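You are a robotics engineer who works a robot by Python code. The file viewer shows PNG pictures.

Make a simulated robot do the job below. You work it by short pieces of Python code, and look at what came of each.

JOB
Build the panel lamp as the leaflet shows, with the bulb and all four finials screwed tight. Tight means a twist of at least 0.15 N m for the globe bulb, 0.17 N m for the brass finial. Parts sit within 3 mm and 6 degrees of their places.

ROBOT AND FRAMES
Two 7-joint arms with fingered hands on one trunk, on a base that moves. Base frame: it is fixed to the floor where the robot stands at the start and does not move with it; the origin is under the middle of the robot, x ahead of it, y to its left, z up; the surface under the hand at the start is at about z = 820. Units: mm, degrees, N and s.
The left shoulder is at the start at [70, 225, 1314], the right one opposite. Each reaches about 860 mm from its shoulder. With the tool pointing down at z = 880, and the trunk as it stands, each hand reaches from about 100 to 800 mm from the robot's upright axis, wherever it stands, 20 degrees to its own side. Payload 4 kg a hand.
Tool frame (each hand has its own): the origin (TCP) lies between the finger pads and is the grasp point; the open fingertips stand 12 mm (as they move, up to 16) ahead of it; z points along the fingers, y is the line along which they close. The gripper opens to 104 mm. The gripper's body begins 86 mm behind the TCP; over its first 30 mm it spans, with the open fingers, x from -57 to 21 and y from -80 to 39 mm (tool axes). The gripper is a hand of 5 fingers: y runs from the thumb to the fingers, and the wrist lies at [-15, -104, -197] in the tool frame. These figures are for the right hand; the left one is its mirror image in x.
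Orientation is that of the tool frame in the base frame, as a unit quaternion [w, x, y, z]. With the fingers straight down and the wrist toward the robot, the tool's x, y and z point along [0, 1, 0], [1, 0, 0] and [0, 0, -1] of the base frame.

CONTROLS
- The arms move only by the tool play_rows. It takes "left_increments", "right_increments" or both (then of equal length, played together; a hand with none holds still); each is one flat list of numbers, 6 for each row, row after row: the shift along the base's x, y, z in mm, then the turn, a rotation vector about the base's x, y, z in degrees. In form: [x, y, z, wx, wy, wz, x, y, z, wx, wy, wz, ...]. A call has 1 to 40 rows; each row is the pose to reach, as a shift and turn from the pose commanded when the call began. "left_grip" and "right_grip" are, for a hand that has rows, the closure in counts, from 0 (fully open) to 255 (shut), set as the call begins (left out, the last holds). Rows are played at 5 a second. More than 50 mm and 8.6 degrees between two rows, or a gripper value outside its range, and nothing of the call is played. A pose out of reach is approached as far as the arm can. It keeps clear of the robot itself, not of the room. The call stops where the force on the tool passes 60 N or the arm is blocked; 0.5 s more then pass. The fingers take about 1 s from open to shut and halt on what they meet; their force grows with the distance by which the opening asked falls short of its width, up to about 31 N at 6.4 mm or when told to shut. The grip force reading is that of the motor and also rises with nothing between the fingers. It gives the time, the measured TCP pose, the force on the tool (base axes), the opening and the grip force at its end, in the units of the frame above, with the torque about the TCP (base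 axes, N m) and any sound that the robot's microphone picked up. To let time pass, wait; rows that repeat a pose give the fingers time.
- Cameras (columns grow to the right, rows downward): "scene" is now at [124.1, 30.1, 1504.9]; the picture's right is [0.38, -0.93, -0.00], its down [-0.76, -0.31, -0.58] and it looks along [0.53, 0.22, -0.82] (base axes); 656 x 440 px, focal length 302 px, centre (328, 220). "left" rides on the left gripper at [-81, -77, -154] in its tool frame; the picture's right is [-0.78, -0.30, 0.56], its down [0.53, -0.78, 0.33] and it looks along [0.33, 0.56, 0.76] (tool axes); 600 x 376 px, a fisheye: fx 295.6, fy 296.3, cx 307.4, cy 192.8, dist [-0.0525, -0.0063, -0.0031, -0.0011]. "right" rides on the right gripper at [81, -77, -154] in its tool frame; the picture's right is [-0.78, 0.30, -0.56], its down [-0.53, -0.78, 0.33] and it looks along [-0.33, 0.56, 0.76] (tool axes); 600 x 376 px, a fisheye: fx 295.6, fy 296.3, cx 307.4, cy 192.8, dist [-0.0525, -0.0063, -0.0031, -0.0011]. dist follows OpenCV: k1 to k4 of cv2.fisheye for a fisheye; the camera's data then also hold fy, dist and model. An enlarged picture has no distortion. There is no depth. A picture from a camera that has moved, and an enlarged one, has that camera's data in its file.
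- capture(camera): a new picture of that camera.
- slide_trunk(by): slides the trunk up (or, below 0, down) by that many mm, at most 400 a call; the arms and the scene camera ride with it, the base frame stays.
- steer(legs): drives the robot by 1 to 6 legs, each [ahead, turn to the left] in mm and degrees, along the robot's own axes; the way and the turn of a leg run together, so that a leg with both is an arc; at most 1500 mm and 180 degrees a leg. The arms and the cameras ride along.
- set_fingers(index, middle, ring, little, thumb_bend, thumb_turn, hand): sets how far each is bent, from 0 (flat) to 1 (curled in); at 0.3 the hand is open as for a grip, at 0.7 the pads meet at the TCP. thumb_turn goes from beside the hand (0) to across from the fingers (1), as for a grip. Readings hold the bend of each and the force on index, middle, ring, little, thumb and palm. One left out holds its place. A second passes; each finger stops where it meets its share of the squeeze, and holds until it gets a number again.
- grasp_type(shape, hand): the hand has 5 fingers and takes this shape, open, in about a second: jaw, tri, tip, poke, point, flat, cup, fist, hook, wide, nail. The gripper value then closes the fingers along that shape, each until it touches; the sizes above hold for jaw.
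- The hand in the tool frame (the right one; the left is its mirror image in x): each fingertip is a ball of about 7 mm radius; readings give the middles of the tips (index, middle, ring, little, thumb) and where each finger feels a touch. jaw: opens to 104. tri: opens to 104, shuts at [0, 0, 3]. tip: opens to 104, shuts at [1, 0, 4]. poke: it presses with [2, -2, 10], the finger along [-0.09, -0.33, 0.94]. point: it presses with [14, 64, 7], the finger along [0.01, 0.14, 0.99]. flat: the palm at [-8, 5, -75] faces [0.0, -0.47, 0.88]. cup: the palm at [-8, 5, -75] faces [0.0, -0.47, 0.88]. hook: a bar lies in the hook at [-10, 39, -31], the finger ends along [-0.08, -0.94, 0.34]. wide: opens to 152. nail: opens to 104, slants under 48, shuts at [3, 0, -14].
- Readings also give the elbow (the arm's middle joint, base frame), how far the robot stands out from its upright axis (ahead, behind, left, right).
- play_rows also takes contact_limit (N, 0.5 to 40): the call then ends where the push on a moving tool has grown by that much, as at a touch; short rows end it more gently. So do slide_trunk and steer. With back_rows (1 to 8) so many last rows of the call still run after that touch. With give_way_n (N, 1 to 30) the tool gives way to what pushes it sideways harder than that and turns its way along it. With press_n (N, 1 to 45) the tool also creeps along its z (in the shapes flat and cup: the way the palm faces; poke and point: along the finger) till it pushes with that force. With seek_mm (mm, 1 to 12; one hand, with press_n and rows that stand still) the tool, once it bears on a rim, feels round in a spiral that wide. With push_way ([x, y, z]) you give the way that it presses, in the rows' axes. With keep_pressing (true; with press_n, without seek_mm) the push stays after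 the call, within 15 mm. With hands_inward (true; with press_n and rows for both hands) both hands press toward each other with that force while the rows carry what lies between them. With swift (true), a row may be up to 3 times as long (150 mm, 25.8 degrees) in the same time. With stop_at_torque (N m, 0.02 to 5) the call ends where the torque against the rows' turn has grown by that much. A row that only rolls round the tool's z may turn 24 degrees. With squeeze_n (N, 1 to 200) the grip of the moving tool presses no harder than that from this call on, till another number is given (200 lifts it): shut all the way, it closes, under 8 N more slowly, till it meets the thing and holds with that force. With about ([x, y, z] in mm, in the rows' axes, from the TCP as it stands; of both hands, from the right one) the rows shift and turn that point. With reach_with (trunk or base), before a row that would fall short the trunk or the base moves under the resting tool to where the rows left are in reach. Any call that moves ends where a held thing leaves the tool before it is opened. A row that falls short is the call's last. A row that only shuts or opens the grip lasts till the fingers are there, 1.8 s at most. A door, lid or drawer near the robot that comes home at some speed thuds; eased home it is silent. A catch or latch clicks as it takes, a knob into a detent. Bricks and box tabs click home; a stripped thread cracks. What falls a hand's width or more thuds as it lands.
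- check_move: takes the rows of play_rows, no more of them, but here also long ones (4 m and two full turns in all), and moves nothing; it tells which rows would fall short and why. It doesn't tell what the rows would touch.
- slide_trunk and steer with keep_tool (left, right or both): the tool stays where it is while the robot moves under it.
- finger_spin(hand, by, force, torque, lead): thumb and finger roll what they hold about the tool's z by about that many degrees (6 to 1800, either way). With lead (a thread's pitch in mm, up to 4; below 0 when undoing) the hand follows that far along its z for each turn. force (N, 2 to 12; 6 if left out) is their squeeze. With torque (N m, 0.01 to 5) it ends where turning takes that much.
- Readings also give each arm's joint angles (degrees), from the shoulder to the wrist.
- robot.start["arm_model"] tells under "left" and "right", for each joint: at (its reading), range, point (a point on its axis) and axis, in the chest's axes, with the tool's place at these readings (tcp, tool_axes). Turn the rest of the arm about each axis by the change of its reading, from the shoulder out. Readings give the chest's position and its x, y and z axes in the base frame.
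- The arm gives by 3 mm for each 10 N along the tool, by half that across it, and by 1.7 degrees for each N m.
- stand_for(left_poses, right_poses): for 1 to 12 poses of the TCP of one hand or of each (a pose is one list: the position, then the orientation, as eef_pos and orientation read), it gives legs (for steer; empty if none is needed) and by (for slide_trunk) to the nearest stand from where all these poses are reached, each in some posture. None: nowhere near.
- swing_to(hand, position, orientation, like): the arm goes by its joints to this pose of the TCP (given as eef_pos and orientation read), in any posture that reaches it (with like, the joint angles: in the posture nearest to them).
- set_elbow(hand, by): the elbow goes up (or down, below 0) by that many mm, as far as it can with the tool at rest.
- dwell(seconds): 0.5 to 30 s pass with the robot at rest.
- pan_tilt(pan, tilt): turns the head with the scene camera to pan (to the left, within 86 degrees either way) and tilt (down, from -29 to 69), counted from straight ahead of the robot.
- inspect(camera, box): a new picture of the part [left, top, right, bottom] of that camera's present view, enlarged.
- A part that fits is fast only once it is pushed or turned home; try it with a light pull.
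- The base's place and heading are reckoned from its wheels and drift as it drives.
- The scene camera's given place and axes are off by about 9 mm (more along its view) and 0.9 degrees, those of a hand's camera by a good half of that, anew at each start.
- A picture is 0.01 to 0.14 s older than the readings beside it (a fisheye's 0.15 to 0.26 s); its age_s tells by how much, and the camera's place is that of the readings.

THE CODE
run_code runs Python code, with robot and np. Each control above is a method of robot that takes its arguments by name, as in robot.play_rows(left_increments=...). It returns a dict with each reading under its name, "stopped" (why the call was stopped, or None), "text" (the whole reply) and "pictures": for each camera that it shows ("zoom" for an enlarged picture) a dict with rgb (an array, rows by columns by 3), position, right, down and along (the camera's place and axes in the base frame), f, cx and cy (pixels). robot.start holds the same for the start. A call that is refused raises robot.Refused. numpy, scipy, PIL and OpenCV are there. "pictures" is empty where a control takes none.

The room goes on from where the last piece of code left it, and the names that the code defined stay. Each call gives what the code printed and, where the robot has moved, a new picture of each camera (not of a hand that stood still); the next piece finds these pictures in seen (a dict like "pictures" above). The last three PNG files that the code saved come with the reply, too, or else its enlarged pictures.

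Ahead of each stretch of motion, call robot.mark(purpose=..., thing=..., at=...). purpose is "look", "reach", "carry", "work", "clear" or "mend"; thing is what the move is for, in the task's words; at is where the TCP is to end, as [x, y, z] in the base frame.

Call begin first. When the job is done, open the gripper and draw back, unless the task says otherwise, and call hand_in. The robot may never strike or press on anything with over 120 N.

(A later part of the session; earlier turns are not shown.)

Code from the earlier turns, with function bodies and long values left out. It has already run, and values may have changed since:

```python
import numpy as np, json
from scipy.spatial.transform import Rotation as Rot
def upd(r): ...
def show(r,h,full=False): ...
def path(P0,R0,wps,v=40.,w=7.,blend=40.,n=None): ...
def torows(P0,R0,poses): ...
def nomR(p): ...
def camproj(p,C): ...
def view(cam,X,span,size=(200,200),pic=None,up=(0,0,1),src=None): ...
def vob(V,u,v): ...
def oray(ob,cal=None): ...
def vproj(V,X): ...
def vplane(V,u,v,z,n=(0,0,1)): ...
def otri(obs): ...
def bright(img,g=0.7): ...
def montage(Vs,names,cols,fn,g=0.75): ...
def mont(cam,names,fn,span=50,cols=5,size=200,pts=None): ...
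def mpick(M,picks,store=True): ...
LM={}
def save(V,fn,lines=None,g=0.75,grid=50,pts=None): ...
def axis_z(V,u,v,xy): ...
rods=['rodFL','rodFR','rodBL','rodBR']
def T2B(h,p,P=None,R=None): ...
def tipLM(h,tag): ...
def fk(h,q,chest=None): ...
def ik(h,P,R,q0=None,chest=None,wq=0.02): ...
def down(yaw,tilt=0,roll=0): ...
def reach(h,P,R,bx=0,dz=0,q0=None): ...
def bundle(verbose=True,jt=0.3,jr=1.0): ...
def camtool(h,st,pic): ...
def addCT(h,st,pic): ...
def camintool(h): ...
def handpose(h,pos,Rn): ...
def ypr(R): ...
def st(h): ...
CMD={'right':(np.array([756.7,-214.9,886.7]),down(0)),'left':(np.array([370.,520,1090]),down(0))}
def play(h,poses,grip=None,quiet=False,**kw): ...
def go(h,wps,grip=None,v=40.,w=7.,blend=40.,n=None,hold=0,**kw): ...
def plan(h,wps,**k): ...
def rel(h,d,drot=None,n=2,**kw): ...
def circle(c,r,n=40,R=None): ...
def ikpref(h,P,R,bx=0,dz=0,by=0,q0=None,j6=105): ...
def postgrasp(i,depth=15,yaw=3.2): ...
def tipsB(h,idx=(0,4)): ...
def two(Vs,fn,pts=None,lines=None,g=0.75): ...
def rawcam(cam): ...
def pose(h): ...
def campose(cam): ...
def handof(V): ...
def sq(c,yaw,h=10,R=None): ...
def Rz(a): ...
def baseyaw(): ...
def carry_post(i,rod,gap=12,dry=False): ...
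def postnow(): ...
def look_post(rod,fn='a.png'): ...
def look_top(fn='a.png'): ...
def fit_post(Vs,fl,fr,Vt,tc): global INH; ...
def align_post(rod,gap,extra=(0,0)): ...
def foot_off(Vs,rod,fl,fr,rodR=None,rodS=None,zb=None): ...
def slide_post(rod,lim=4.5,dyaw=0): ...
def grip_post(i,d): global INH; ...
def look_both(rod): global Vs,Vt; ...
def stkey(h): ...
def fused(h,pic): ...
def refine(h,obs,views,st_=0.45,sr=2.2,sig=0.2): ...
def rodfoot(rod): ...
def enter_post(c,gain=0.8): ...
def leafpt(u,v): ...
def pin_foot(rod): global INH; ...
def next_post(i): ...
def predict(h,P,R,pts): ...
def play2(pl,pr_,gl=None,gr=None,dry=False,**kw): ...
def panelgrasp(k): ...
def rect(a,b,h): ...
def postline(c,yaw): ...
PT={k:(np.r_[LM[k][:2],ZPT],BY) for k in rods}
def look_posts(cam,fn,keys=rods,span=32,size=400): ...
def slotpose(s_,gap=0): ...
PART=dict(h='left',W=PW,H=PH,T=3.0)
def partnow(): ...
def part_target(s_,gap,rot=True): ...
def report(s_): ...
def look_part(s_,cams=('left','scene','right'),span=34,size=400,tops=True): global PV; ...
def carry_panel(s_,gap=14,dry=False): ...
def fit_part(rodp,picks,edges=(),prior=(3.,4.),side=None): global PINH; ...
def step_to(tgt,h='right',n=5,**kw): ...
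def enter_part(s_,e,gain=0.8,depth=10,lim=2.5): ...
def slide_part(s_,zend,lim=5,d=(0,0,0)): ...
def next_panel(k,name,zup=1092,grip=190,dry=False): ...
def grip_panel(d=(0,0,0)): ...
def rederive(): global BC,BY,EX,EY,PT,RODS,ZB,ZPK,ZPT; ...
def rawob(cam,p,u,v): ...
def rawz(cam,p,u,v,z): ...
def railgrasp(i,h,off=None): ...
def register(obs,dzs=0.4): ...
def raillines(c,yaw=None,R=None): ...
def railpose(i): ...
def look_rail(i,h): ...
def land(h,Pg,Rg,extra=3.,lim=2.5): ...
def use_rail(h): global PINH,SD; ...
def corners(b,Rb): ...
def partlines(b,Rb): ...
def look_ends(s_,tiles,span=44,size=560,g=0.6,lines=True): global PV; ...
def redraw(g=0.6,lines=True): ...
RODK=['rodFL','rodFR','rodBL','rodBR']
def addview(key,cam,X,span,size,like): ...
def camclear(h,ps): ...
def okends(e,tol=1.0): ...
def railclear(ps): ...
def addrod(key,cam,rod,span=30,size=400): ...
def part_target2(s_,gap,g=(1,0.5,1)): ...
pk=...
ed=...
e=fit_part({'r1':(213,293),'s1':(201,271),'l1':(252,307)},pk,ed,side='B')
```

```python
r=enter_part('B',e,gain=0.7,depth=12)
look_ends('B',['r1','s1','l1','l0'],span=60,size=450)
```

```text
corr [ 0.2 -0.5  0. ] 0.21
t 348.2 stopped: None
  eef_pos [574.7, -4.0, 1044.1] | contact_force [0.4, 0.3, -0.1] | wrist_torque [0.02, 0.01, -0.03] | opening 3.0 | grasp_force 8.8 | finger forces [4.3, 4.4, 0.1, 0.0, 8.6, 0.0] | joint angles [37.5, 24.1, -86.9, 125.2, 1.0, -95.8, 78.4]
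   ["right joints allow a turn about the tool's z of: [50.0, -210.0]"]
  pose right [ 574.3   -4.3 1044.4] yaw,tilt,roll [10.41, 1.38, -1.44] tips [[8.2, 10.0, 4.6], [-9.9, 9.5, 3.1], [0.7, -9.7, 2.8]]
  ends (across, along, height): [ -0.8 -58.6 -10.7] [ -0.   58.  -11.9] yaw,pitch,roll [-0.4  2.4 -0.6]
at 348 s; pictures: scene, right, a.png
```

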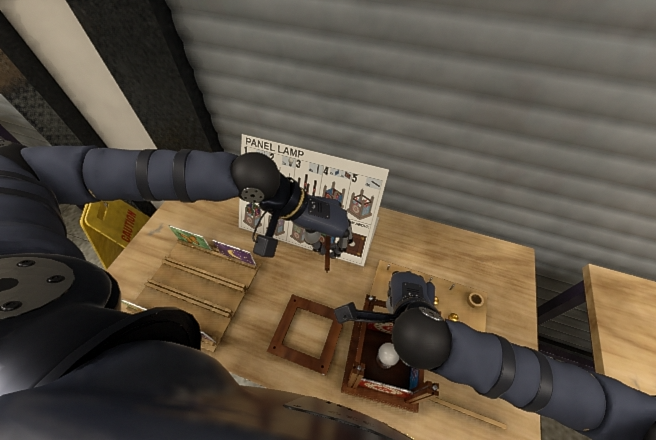

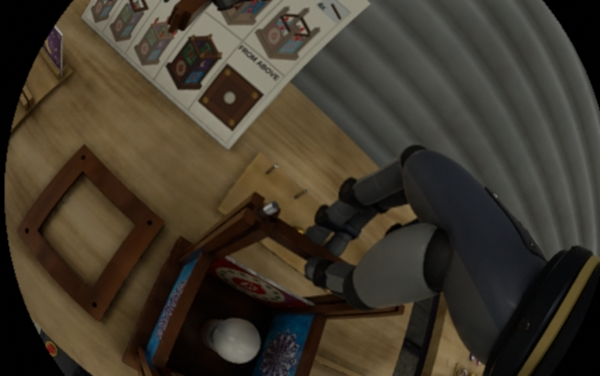

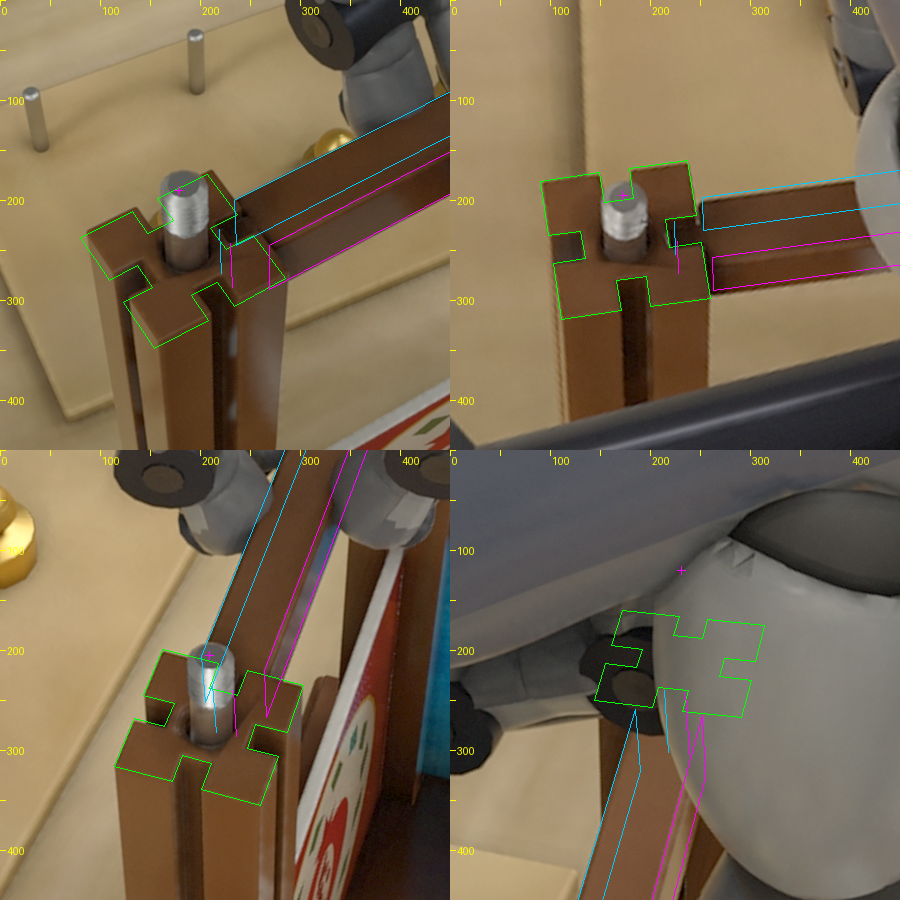

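```python
r=slide_part('B',941.2,lim=4)
```

```text
t 353.1 stopped: stopped in row 10 (right hand): the force on the tool changed by as much as was asked; the commanded pose now lies on the row's line, as far along as the tool got
  eef_pos [574.4, -3.0, 954.4] | contact_force [0.0, 0.0, 1.8] | wrist_torque [0.02, 0.01, 0.02] | opening 2.7 | grasp_force 9.0 | finger forces [4.4, 4.6, 0.1, 0.0, 9.1, 0.0] | joint angles [32.0, 24.3, -91.0, 111.9, -6.7, -82.3, 82.3]
   ["right joints allow a turn about the tool's z of: [70.0, -90.0]", "stopped in row 10 (right hand): the force on the tool changed by as much as was asked; the commanded pose now lies on the row's line, as far along as the tool got"]
  pose right [574.1  -3.4 954.2] yaw,tilt,roll [10.46, 1.39, -1.35] tips [[8.6, 9.9, 3.9], [-9.9, 9.5, 3.1], [0.5, -11.3, 2.9]]
bottom z 942.7 wanted 941.2
  ends (across, along, height): [  -0.8  -57.7 -101.1] [  -0.1   58.9 -102.1] yaw,pitch,roll [-0.4  2.4 -0.5]
at 353 s; pictures: scene, right, a.png
```

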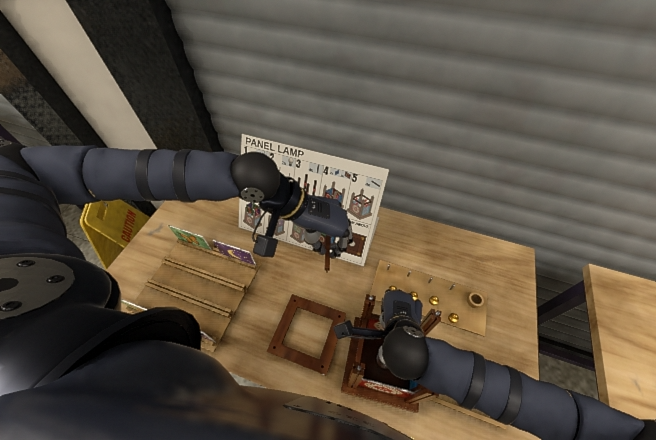

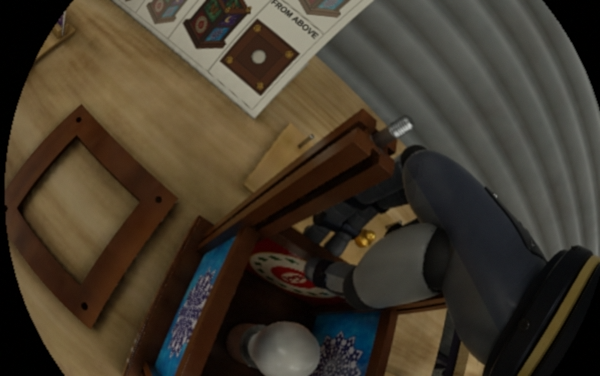

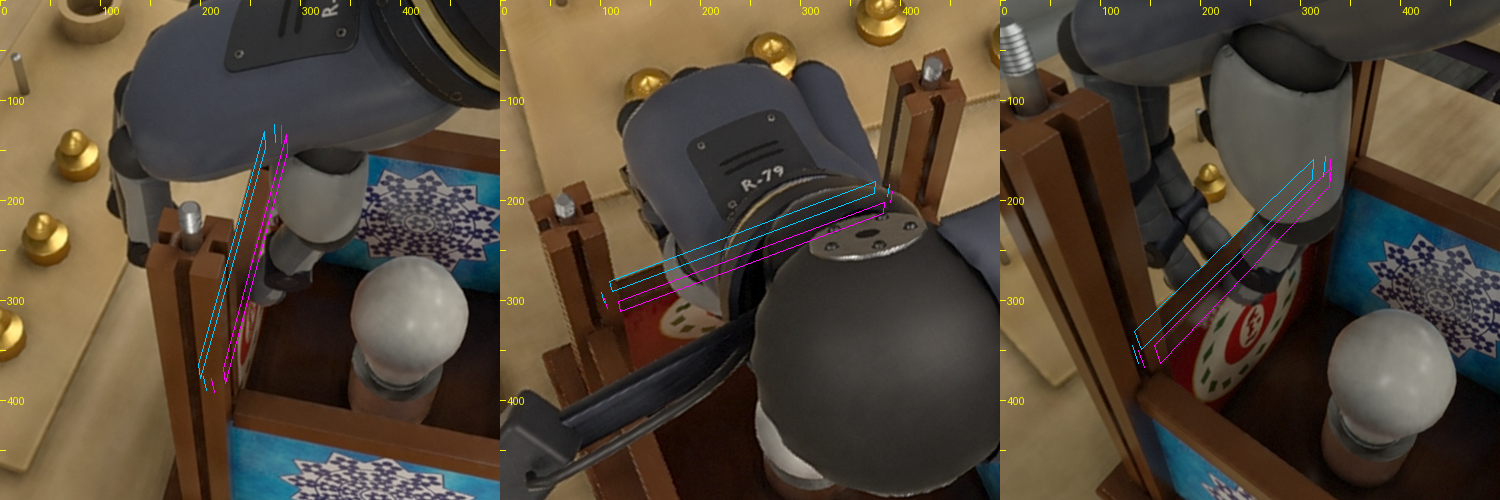

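```python
P,R=CMD['right'];Po,Ro=np.array([760,-270,1105.]),down(90,15)
wp=[(np.r_[P[:2],1097],R),(np.array([640,-110,1112.]),down(35,4)),(Po,Ro)]
ps=[(P,R)]*2+path(P,R,wp,v=38,w=7.8,blend=16)
c=robot.check_move(right_increments=torows(P,R,ps))['text'];print(len(ps),c.split('\n')[0],camclear('right',ps))
if 'every row is in reach' in c:
    robot.mark(purpose='clear',thing='rail',at=Po.tolist())
    r=play('right',ps,grip=190)
print(LM.keys())
```

```text
18 every row is in reach 74.1
t 358.2 stopped: None
  eef_pos [759.5, -271.7, 1105.6] | contact_force [-0.6, 0.2, -0.2] | wrist_torque [-0.05, 0.02, 0.01] | opening 23.4 | grasp_force 0.1 | finger forces [0.0, 0.0, 0.1, 0.0, 0.0, 0.1] | joint angles [59.4, 53.7, -71.9, 69.4, 129.9, -70.8, -91.8]
   ["right joints allow a turn about the tool's z of: [50.0, -100.0]"]
  pose right [ 759.6 -271.  1105.9] yaw,tilt,roll [90.26, 15.15, -0.28] tips [[9.4, 19.6, 3.9], [-8.1, 20.2, 4.1], [0.5, -20.6, 4.5]]
dict_keys(['rodFL', 'rodFR', 'rodBL', 'rodBR', 'post0', 'post1', 'post2', 'post3', 'fhBR', 'fhFR', 'fhBL', 'fhFL', 'sock', 'trayFR', 'strip', 'fin0', 'fin1', 'fin2', 'fin3', 'bulb', 'g0L', 'g0R', 'p0L', 'p0R', 'b1L', 'b1R', 'r1L', 'r1R', 'b2L', 'b2R', 'r2L', 'r2R', 'g3L', 'g3R', 'p3L', 'p3R', 'T0lix', 'T0lmi', 'T0lri', 'T0lli', 'T0lth', 'T0rix', 'T0rmi', 'T0rri', 'T0rli', 'T0rth', 'c2fl', 'c2fr', 'c2bl', 'c2br', 'c3fl', 'c3fr', 'c3bl', 'c3br', 'd0fl', 'd0fr', 'd1fl', 'd1fr', 'd2fl', 'd2fr', 'd3fl', 'd3fr', 'ra3R', 'ra2R', 'ra3L', 'ra1R', 'ra2L', 'ra1L', 'ra0L', 'ra0R', 'T1rix', 'T1rth', 'T2lix', 'T2lmi', 'T2lth'])
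at 358 s; pictures: scene, right
```

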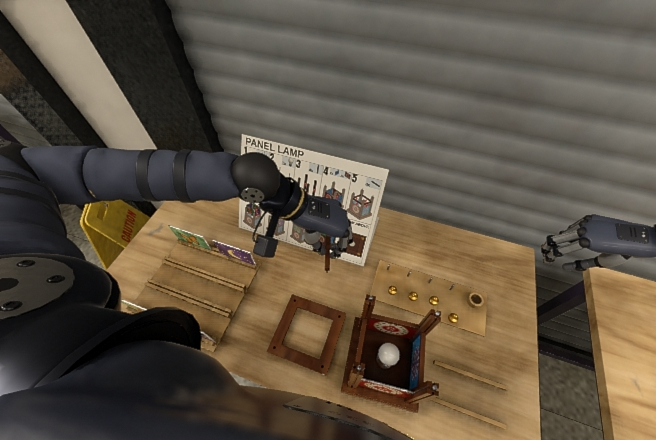

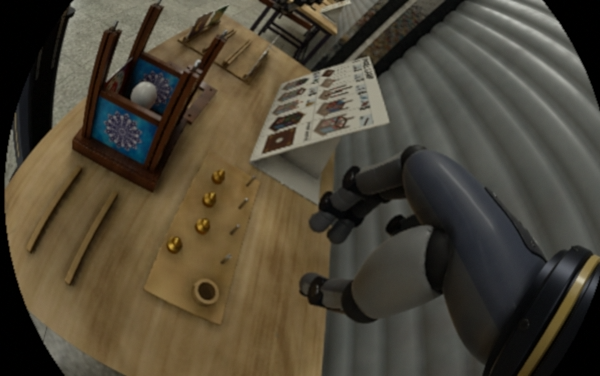

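```python
names=['fin0','fin1','fin2','fin3','fhBL','fhBR','fhFL','fhFR']
MS=mont('scene',names,'a.png',span=44,cols=4,size=330)
MR=mont('right',['fin0','fin1','fin2','fin3','rodFL','rodFR','rodBL','rodBR'],'b.png',span=44,cols=4,size=330)
ML=mont('left',names+['rodFL','rodFR','rodBL','rodBR'],'c.png',span=44,cols=4,size=330)
```

```text
at 358 s; pictures: a.png, b.png, c.png
```

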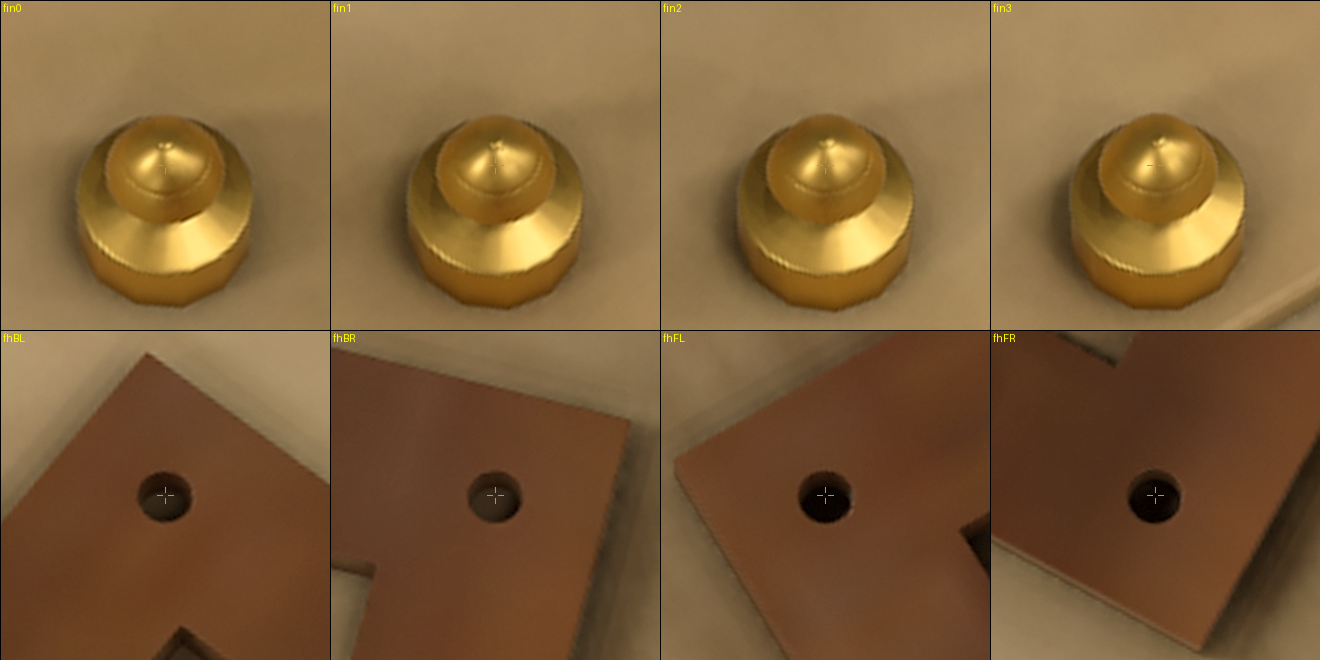

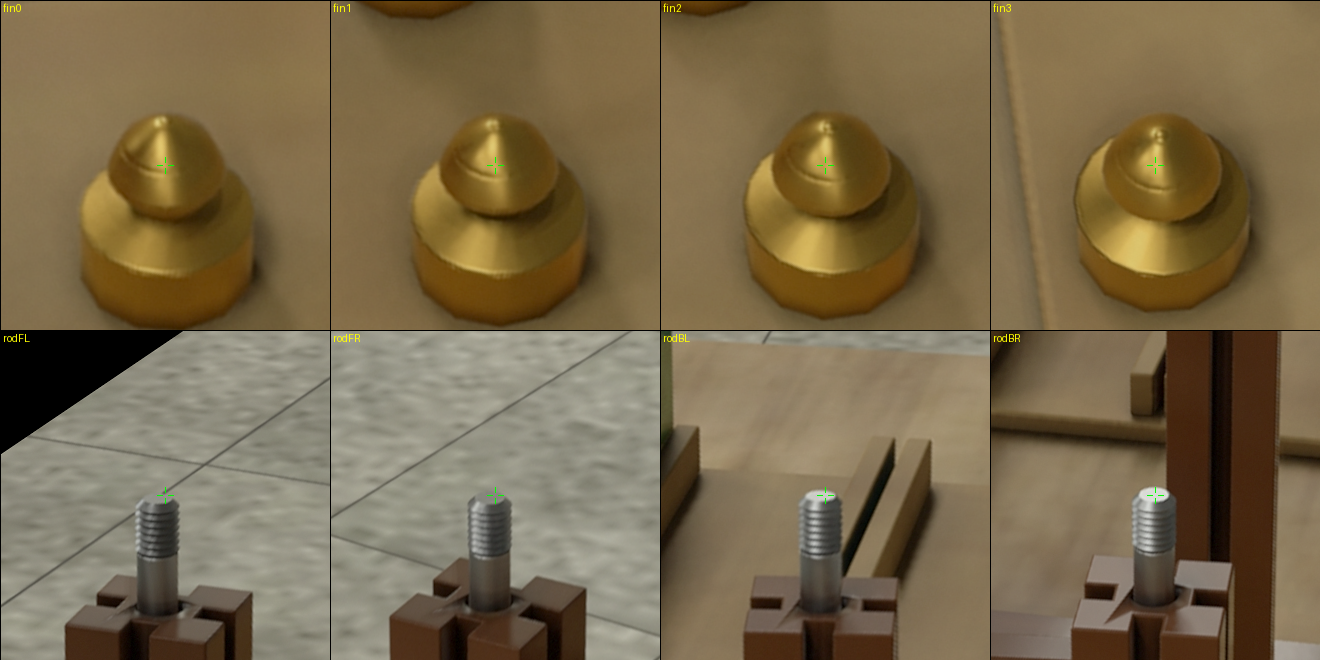

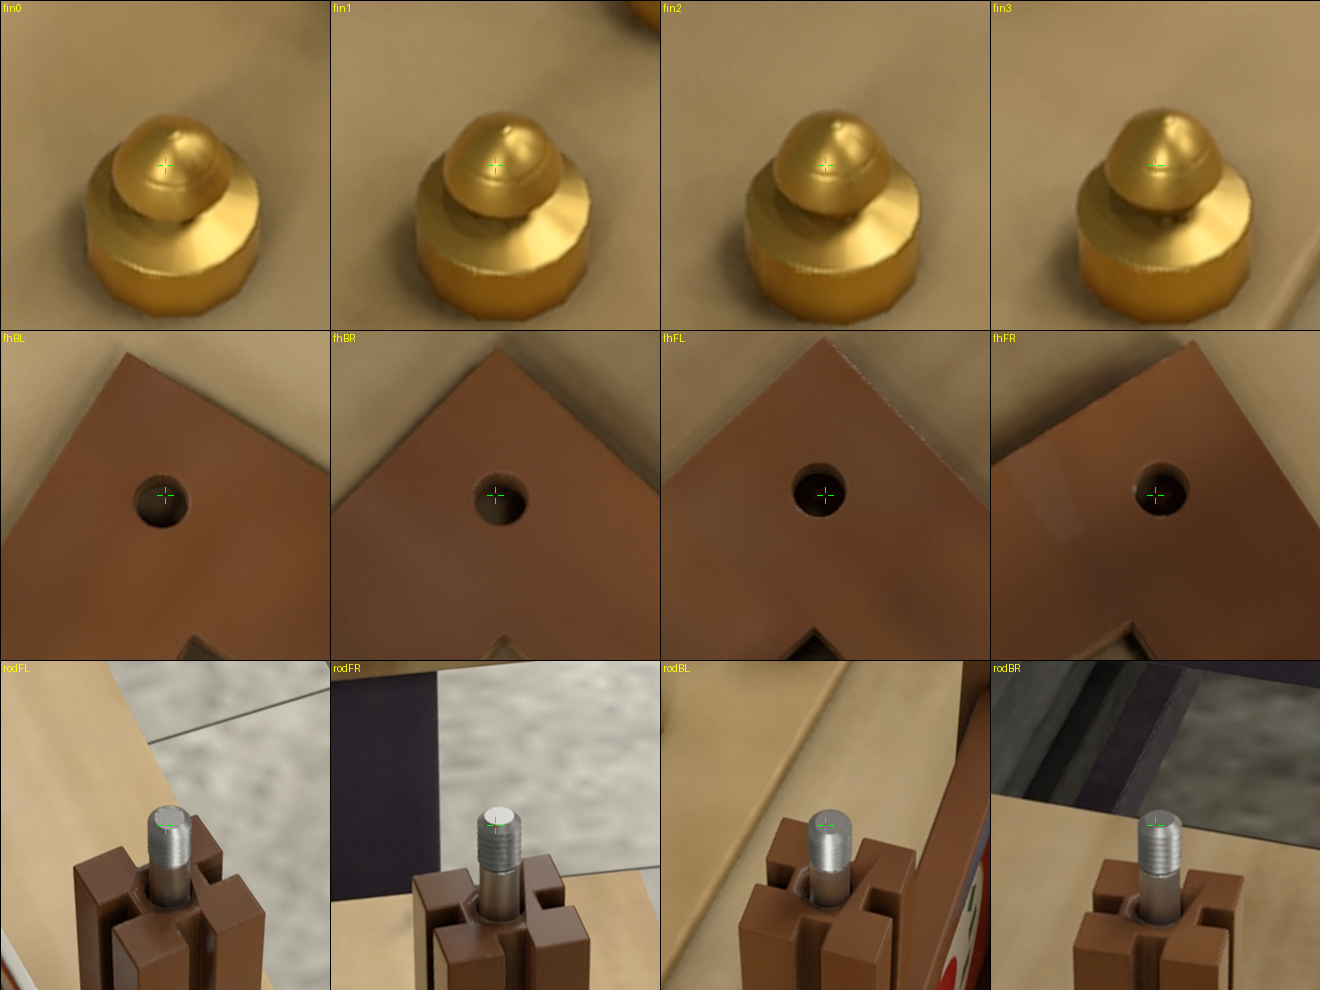

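```python
robot.mark(purpose='carry',thing='rail',at=[428,150,1120])
r=upd(robot.steer(legs=[[-172,0]]));print(r['stopped'],r['robot x, y, heading'],r['chest position'])
for h in ('left','right'): CMD[h]=pose(h);show(r,h);st(h)
names=['rodFL','rodFR','rodBL','rodBR','fin0','fin1','fin2','fin3','fhBL','fhBR','fhFL','fhFR','g3L','g3R','p3R','p0R']
MS=mont('scene',names,'a.png',span=50,cols=4,size=330)
```

```text
None [47.3, -5.2, 0.3] [52.8, -0.1, 1443.3]
t 359.9 stopped: None
  eef_pos [428.4, 148.9, 1119.4] | contact_force [0.9, 0.6, -0.6] | wrist_torque [-0.01, 0.02, 0.0] | opening 7.7 | grasp_force 9.1 | finger forces [4.8, 2.8, 0.1, 0.1, 7.5, 0.1] | joint angles [52.8, 66.2, -75.8, 130.5, 66.7, -47.1, -1.5]
  pose left [ 428.   148.9 1119. ] yaw,tilt,roll [-64.84, 0.06, -0.17] tips [[-9.3, 7.8, 3.0], [8.6, 9.5, 3.2], [0.2, -12.8, 1.8]]
t 359.9 stopped: None
  eef_pos [587.6, -272.9, 1104.4] | contact_force [0.6, 0.6, -0.4] | wrist_torque [0.01, 0.01, 0.02] | opening 23.4 | grasp_force 0.0 | finger forces [0.0, 0.0, 0.0, 0.1, 0.0, 0.0] | joint angles [59.4, 53.8, -72.0, 69.6, 129.7, -70.7, -91.6]
  pose right [ 587.  -272.9 1104.6] yaw,tilt,roll [90.02, 14.99, -0.13] tips [[9.4, 19.6, 3.9], [-8.1, 20.2, 4.1], [0.5, -20.6, 4.5]]
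at 360 s; pictures: scene, right, left, a.png
```

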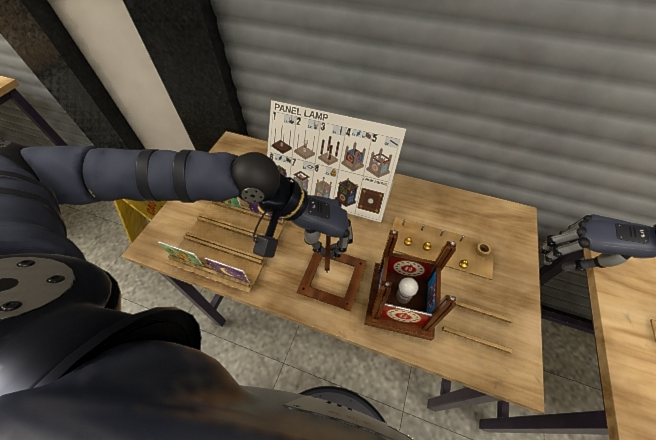

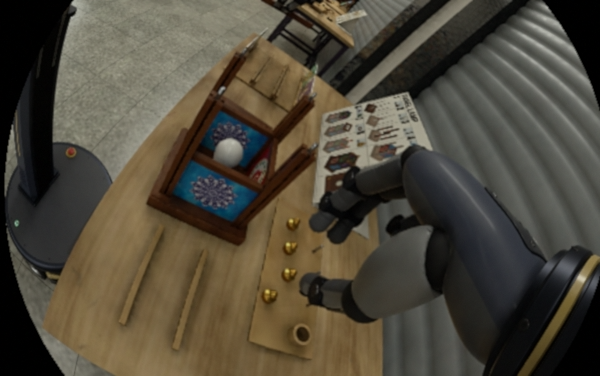

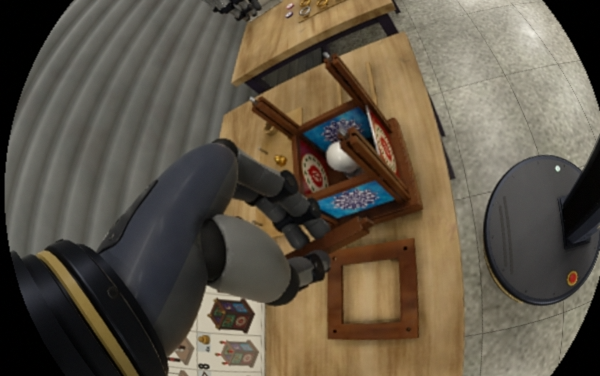

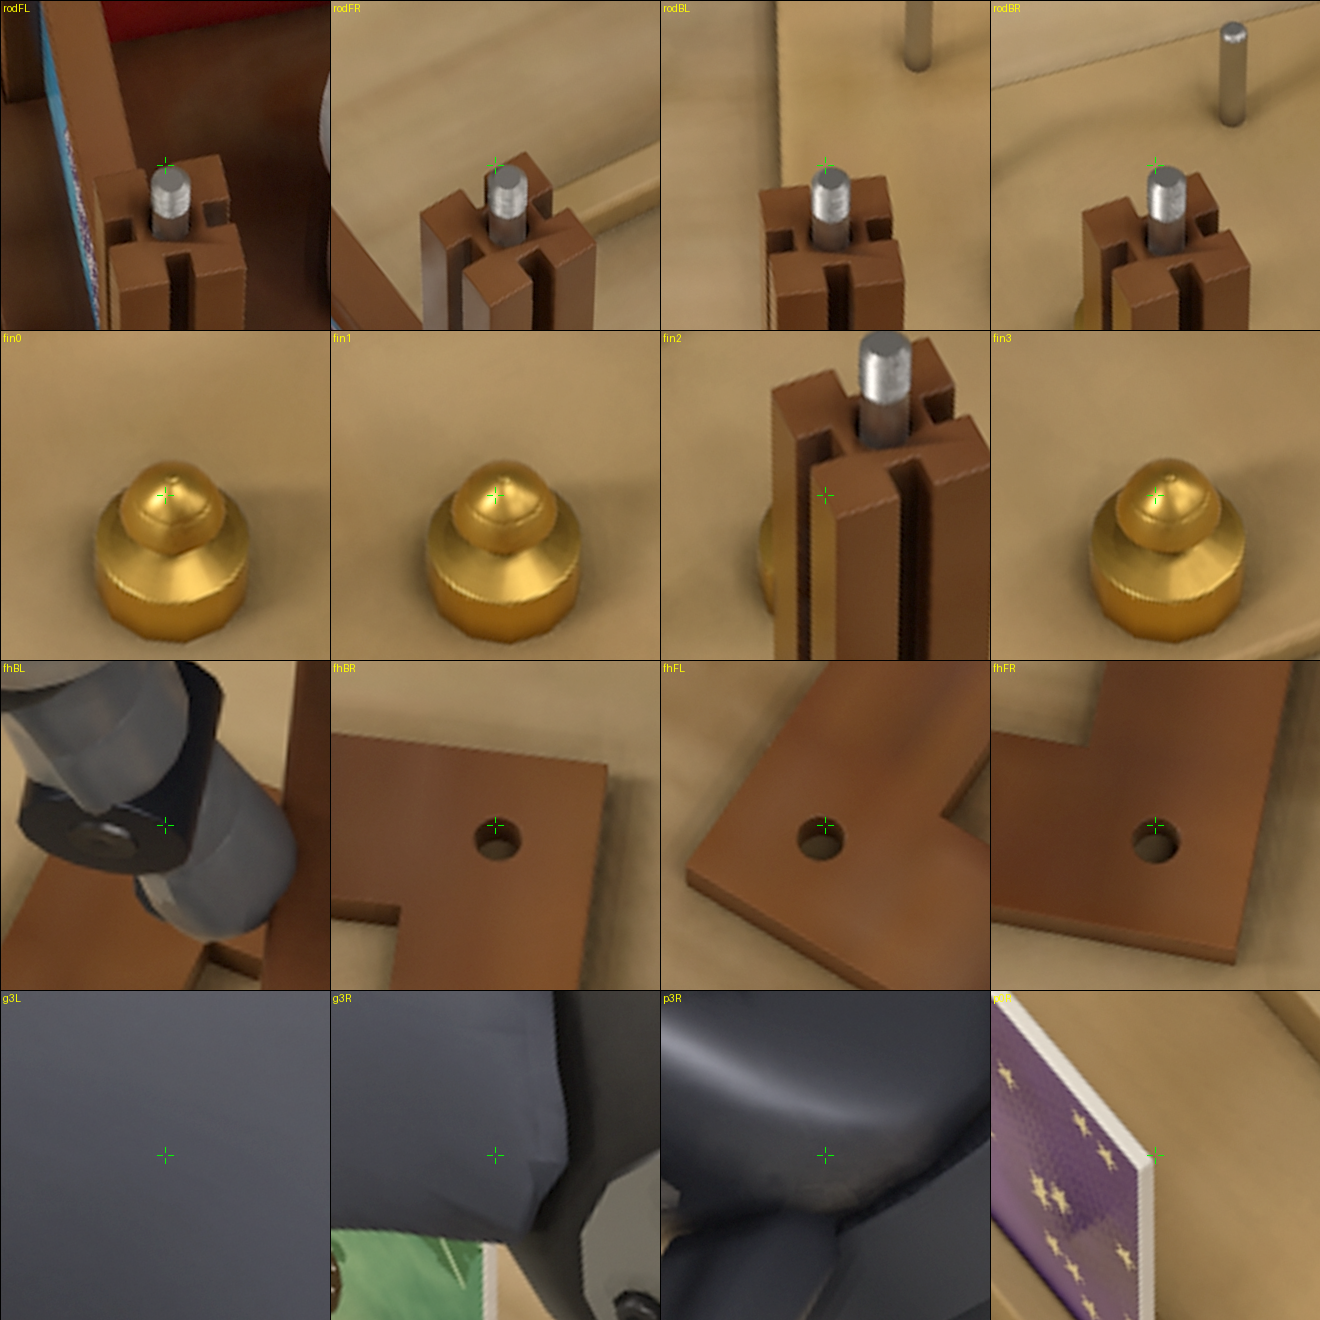

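```python
o=mpick(MS,dict(rodFL=(171,180),rodFR=(508,178),rodBL=(831,179),rodBR=(1167,177),fin0=(172,505),fin1=(504,505),fin3=(1169,504),fhBR=(497,837),fhFL=(821,837),fhFR=(1156,839),p0R=(1146,1162)),store=False)
register(o)
use_rail('left');Pt,Rt=part_target('F',20);print(Pt,ypr(Rt))
P,R=CMD['left']
ps=path(P,R,[(Pt+[-3,12,22],Rt),(Pt,Rt)],v=36,w=7.5,blend=15)
c=robot.check_move(left_increments=torows(P,R,ps))['text'];print(len(ps),c,camclear('left',ps),railclear(ps))
for p,r_ in ps: print(p.round(0),round(ypr(r_)[0]),end=' | ')
print(ikpref('left',Pt,Rt,47,128),ikpref('left',Pt-[0,0,122],Rt,47,128))
```

```text
shift,yaw [-2.56, -0.9, 0.2, -0.12] rms mm 0.2
9.312944899813525 [ 510.4  -31.8 1060.1]
[ 449.2  -59.4 1077.8] [9.28, -0.01, 0.09]
13 every row is in reach
left fingertips at the last pose, as now bent (base frame): [[456.0, -67.0, 1076.0], [454.0, -49.0, 1076.0], [438.0, -36.0, 1145.0], [435.0, -24.0, 1149.0], [435.0, -61.0, 1077.0]] 190.9 27.3
[ 428.  143. 1118.] -63 | [ 430.  127. 1117.] -57 | [ 432.  108. 1115.] -50 | [ 433.   90. 1113.] -43 | [ 435.   71. 1111.] -36 | [ 437.   53. 1110.] -29 | [ 439.   35. 1108.] -22 | [ 440.   16. 1106.] -15 | [ 442.   -2. 1104.] -8 | [ 444.  -21. 1102.] -1 | [ 445.  -39. 1101.] 6 | [ 448.  -54. 1087.] 9 | [ 449.  -59. 1078.] 9 | (array([  15.3,   -5. ,  -56.7,  109.6,  -24.5, -105. ,   56.8]), 0.0, array([ 213.6,  179.7, 1129.2])) (array([ 13.1,   0.9, -62. ,  93.9, -23. , -87.2,  70.5]), 0.0, array([ 200.9,  212.4, 1122.6]))
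at 360 s; pictures: scene
```

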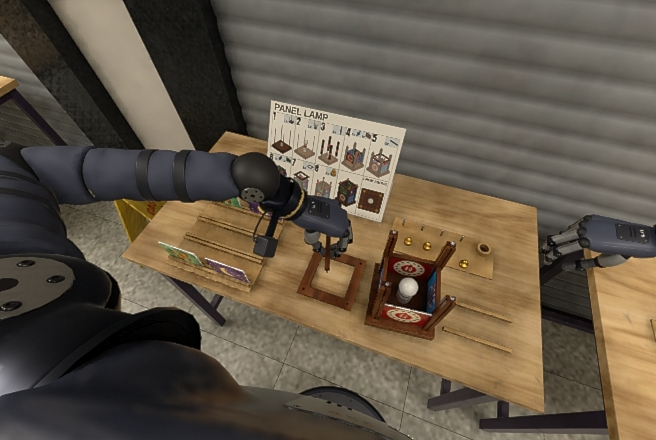

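```python
robot.mark(purpose='carry',thing='rail',at=Pt.tolist())
r=play('left',ps)
look_ends('F',['l0','s0','r0','r1','s1','l1'],span=48,size=500)
```

```text
t 363.0 stopped: None
  eef_pos [447.6, -58.2, 1078.6] | contact_force [-0.2, -0.6, 0.9] | wrist_torque [-0.01, 0.02, 0.01] | opening 7.7 | grasp_force 8.8 | finger forces [4.8, 2.6, 0.1, 0.0, 7.4, 0.0] | joint angles [39.1, 5.5, -77.9, 110.1, 2.2, -111.0, 85.4]
   ["left joints allow a turn about the tool's z of: [270.0, -10.0]"]
  pose left [ 447.2  -57.7 1078.7] yaw,tilt,roll [9.18, 0.17, 0.58] tips [[-9.3, 7.8, 3.0], [8.6, 9.5, 3.2], [0.2, -12.8, 1.8]]
  ends (across, along, height): [ -1.7 -56.2  20.6] [-1.5 60.4 21.6] yaw,pitch,roll [-0.1 -0.2  0.5]
at 363 s; pictures: scene, right, left, a.png
```

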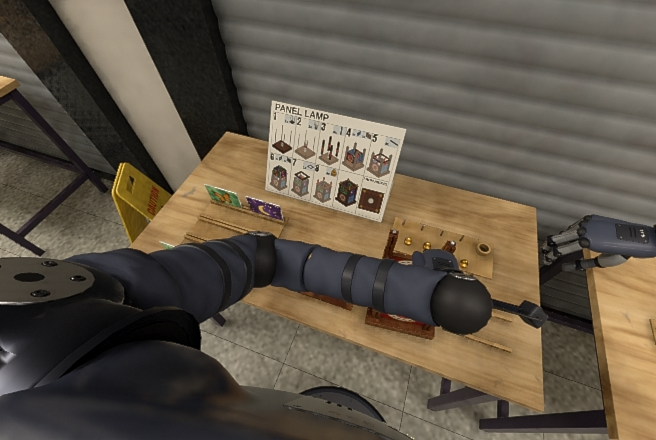

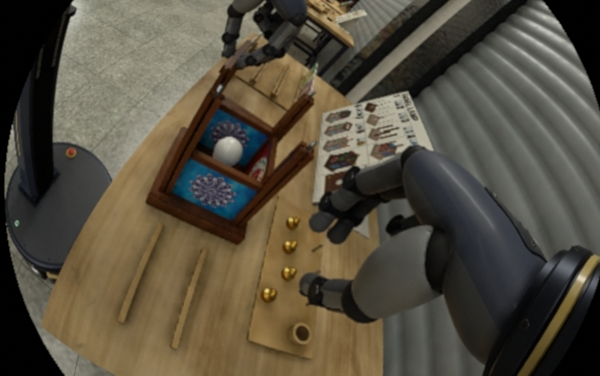

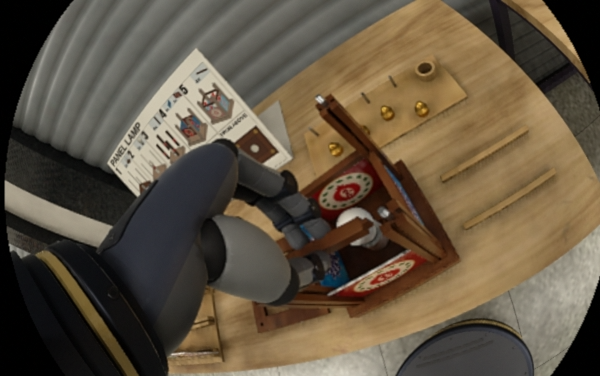

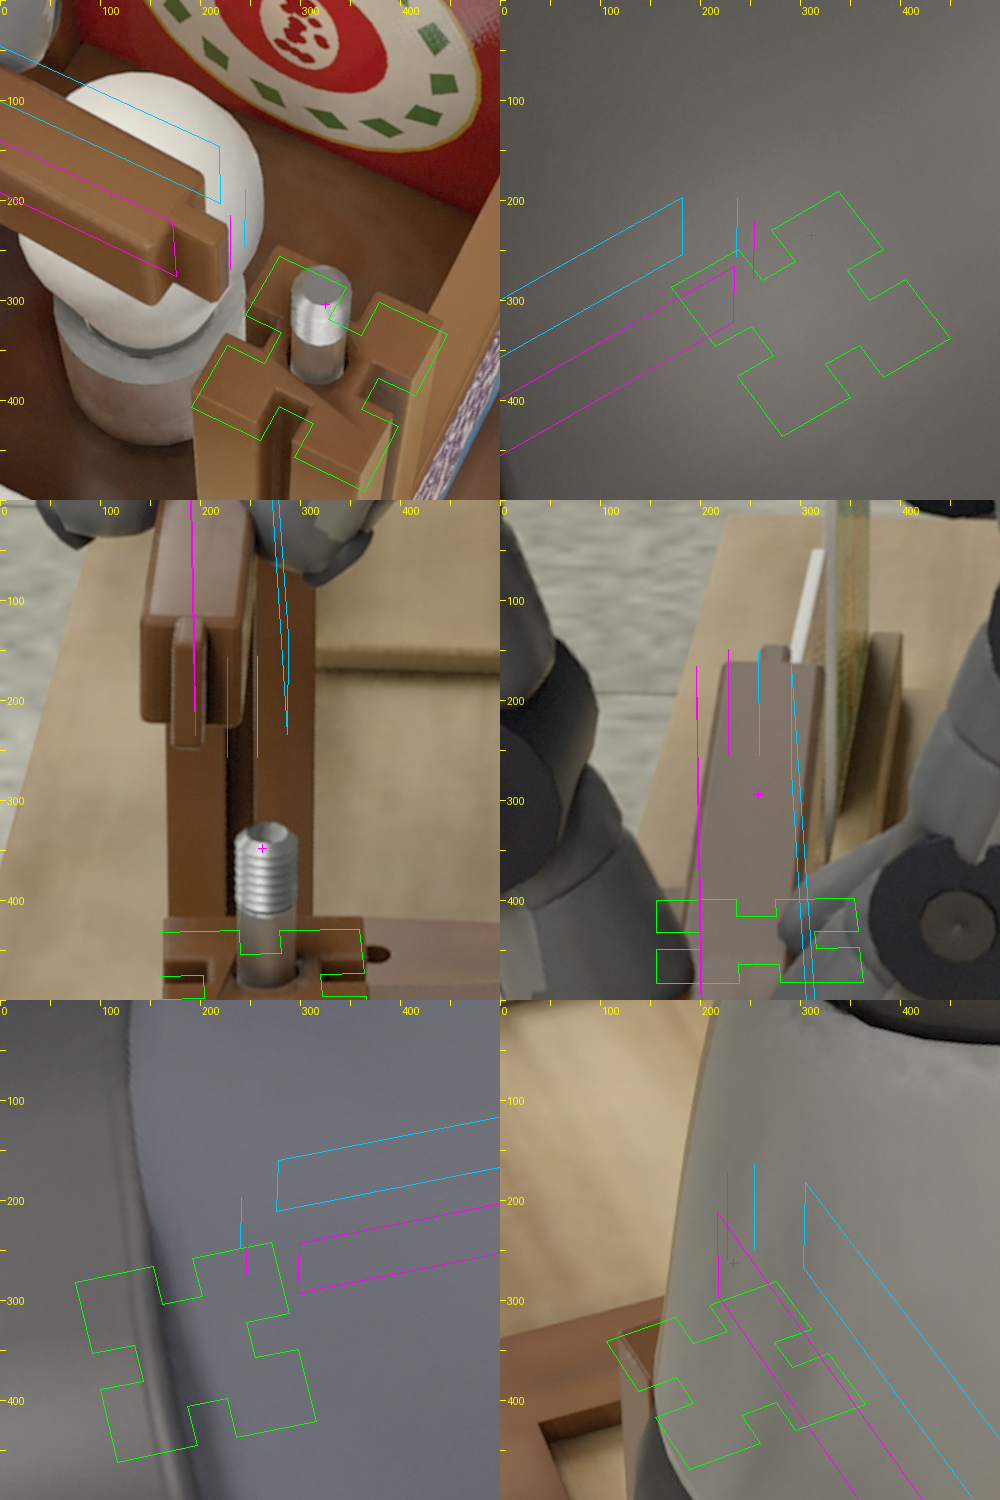

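```python
for k in ('s0','s1','l1'): PV.pop(k)
Vs=[addrod('rBL','right','rodBL'),addrod('rBR','right','rodBR'),addrod('lBR','left','rodBR')]
two(Vs,'b.png',lines=[postline(*PT[k]) for k in rods],pts=[LM[k] for k in RODK],g=0.65)
```

```text
at 363 s; pictures: b.png
```

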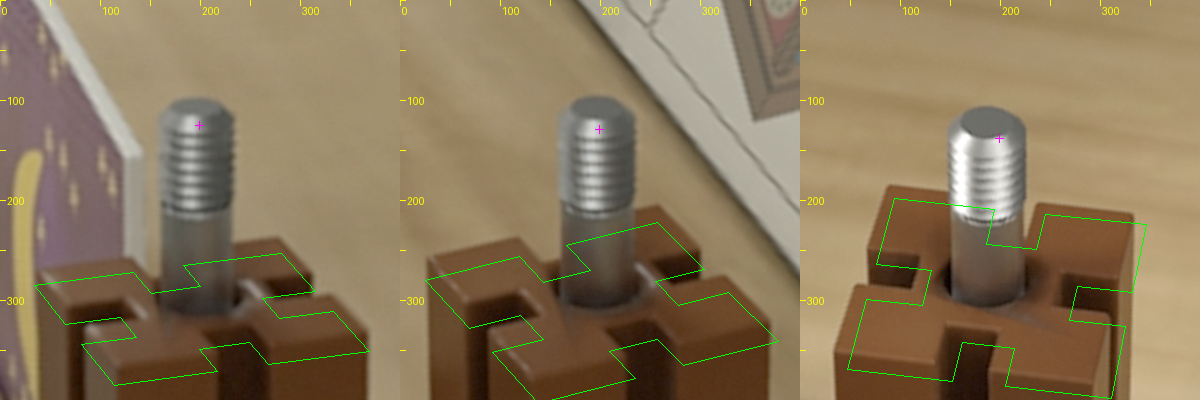

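```python
pk=[('l0',205,176,(0,'B',1)),('l0',150,250,(0,'F',1)),('l0',153,307,(0,'F',0)),('l0',228,220,(0,'b',1)),('l0',217,302,(0,'f',0)),
 ('r0',140,118,(0,'F',1)),('r0',241,118,(0,'B',1)),('r0',141,224,(0,'F',0)),('r0',242,226,(0,'B',0)),('r0',172,249,(0,'f',0)),('r0',204,249,(0,'b',0)),
 ('r1',222,162,(1,'F',1)),('r1',324,164,(1,'B',1)),('r1',261,146,(1,'f',1)),('r1',289,146,(1,'b',1))]
ed=[('l0',5,70,(0,'B',1),(1,'B',1)),('l0',5,224,(0,'F',0),(1,'F',0))]
e=fit_part({'l0':(321,287),'r0':(267,332),'rBL':(197,107),'rBR':(197,108),'lBR':(187,123)},pk,ed,side='F')
for k in ('rBL','rBR','lBR'): PV.pop(k)
redraw()
```

```text
refine left [-1.  -1.3 -0.4  0.1 -0.6 -0.2] cost 3.3
refine right [-0.4 -1.3 -1.  -0.  -0.2 -1.1] cost 3.6
moved [-0.1 -0.4  0.4 -0.7  0.9 -4. ] res [0.09, 0.11, 0.28, 0.3, 0.57, 0.58, 0.72, 0.4, 0.46, 0.38, 0.27, 0.29, 0.35, 0.14, 0.13, 0.05, 0.25]
  ends (across, along, height): [ -7.3 -57.6  21.1] [ 1.1 58.7 21. ] yaw,pitch,roll [-4.1  0.8 -0. ]
at 363 s; pictures: a.png
```

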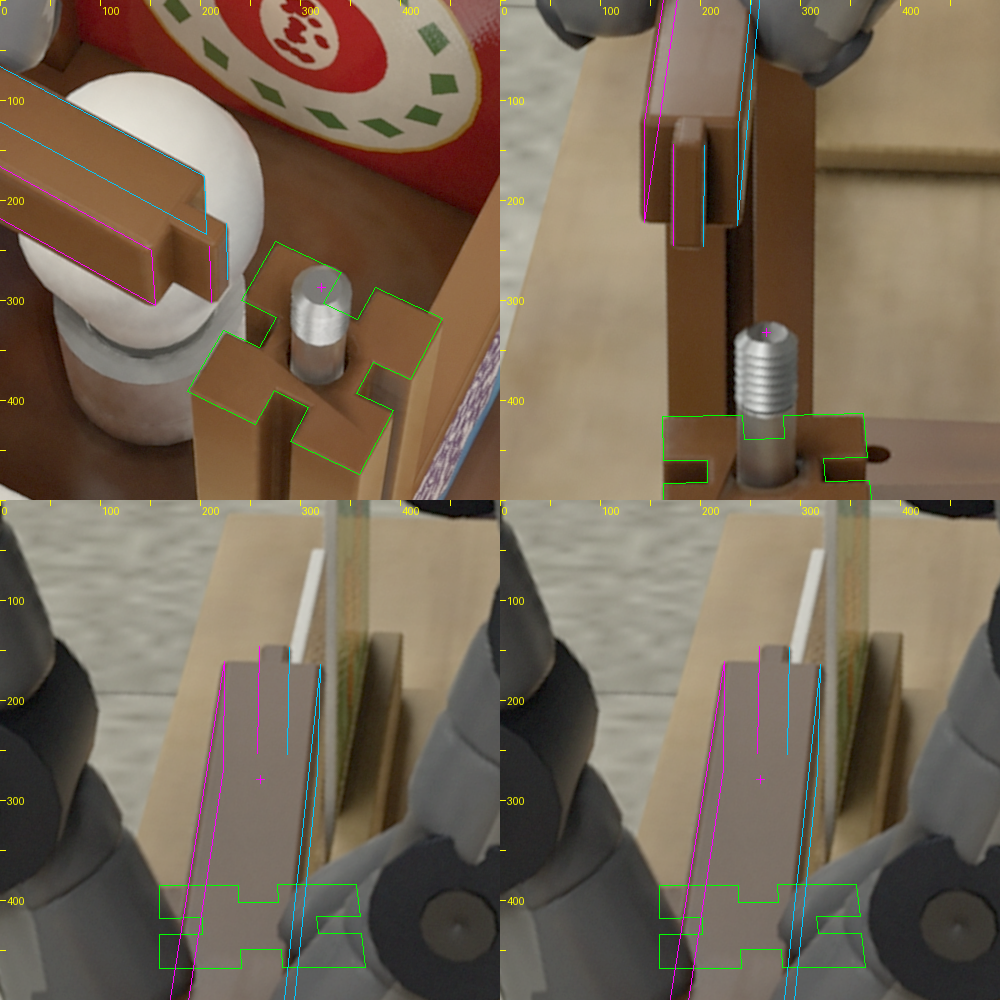

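```python
t=part_target2('F',4,g=(1,0.5,0.5));P,R=CMD['left']
ps=[(t[0]-[0,0,z],t[1]) for z in (0,20,40,60,80,110)]
c=robot.check_move(left_increments=torows(P,R,ps))['text'];print(c)
if 'every row is in reach' in c:
    r=step_to(t,'left')
    look_ends('F',['l0','r0','r1'],span=44)
```

```text
every row is in reach
left fingertips at the last pose, as now bent (base frame): [[461.0, -66.0, 949.0], [457.0, -48.0, 949.0], [441.0, -36.0, 1018.0], [436.0, -25.0, 1022.0], [439.0, -62.0, 950.0]]
t 364.2 stopped: None
  eef_pos [451.0, -59.0, 1061.5] | contact_force [-0.4, -0.6, -0.4] | wrist_torque [-0.03, -0.01, -0.02] | opening 7.7 | grasp_force 9.1 | finger forces [4.8, 2.7, 0.1, 0.1, 7.4, 0.0] | joint angles [37.3, 4.7, -77.8, 106.8, 0.0, -110.3, 88.4]
   ["left joints allow a turn about the tool's z of: [270.0, -10.0]"]
  pose left [ 451.4  -58.8 1061.3] yaw,tilt,roll [13.31, 0.25, 0.13] tips [[-9.3, 7.8, 3.0], [8.6, 9.5, 3.2], [0.2, -12.8, 1.8]]
  ends (across, along, height): [  0.9 -58.6   4.4] [ 0.8 58.   3.4] yaw,pitch,roll [ 0.   0.7 -0.5]
at 364 s; pictures: scene, left, a.png
```

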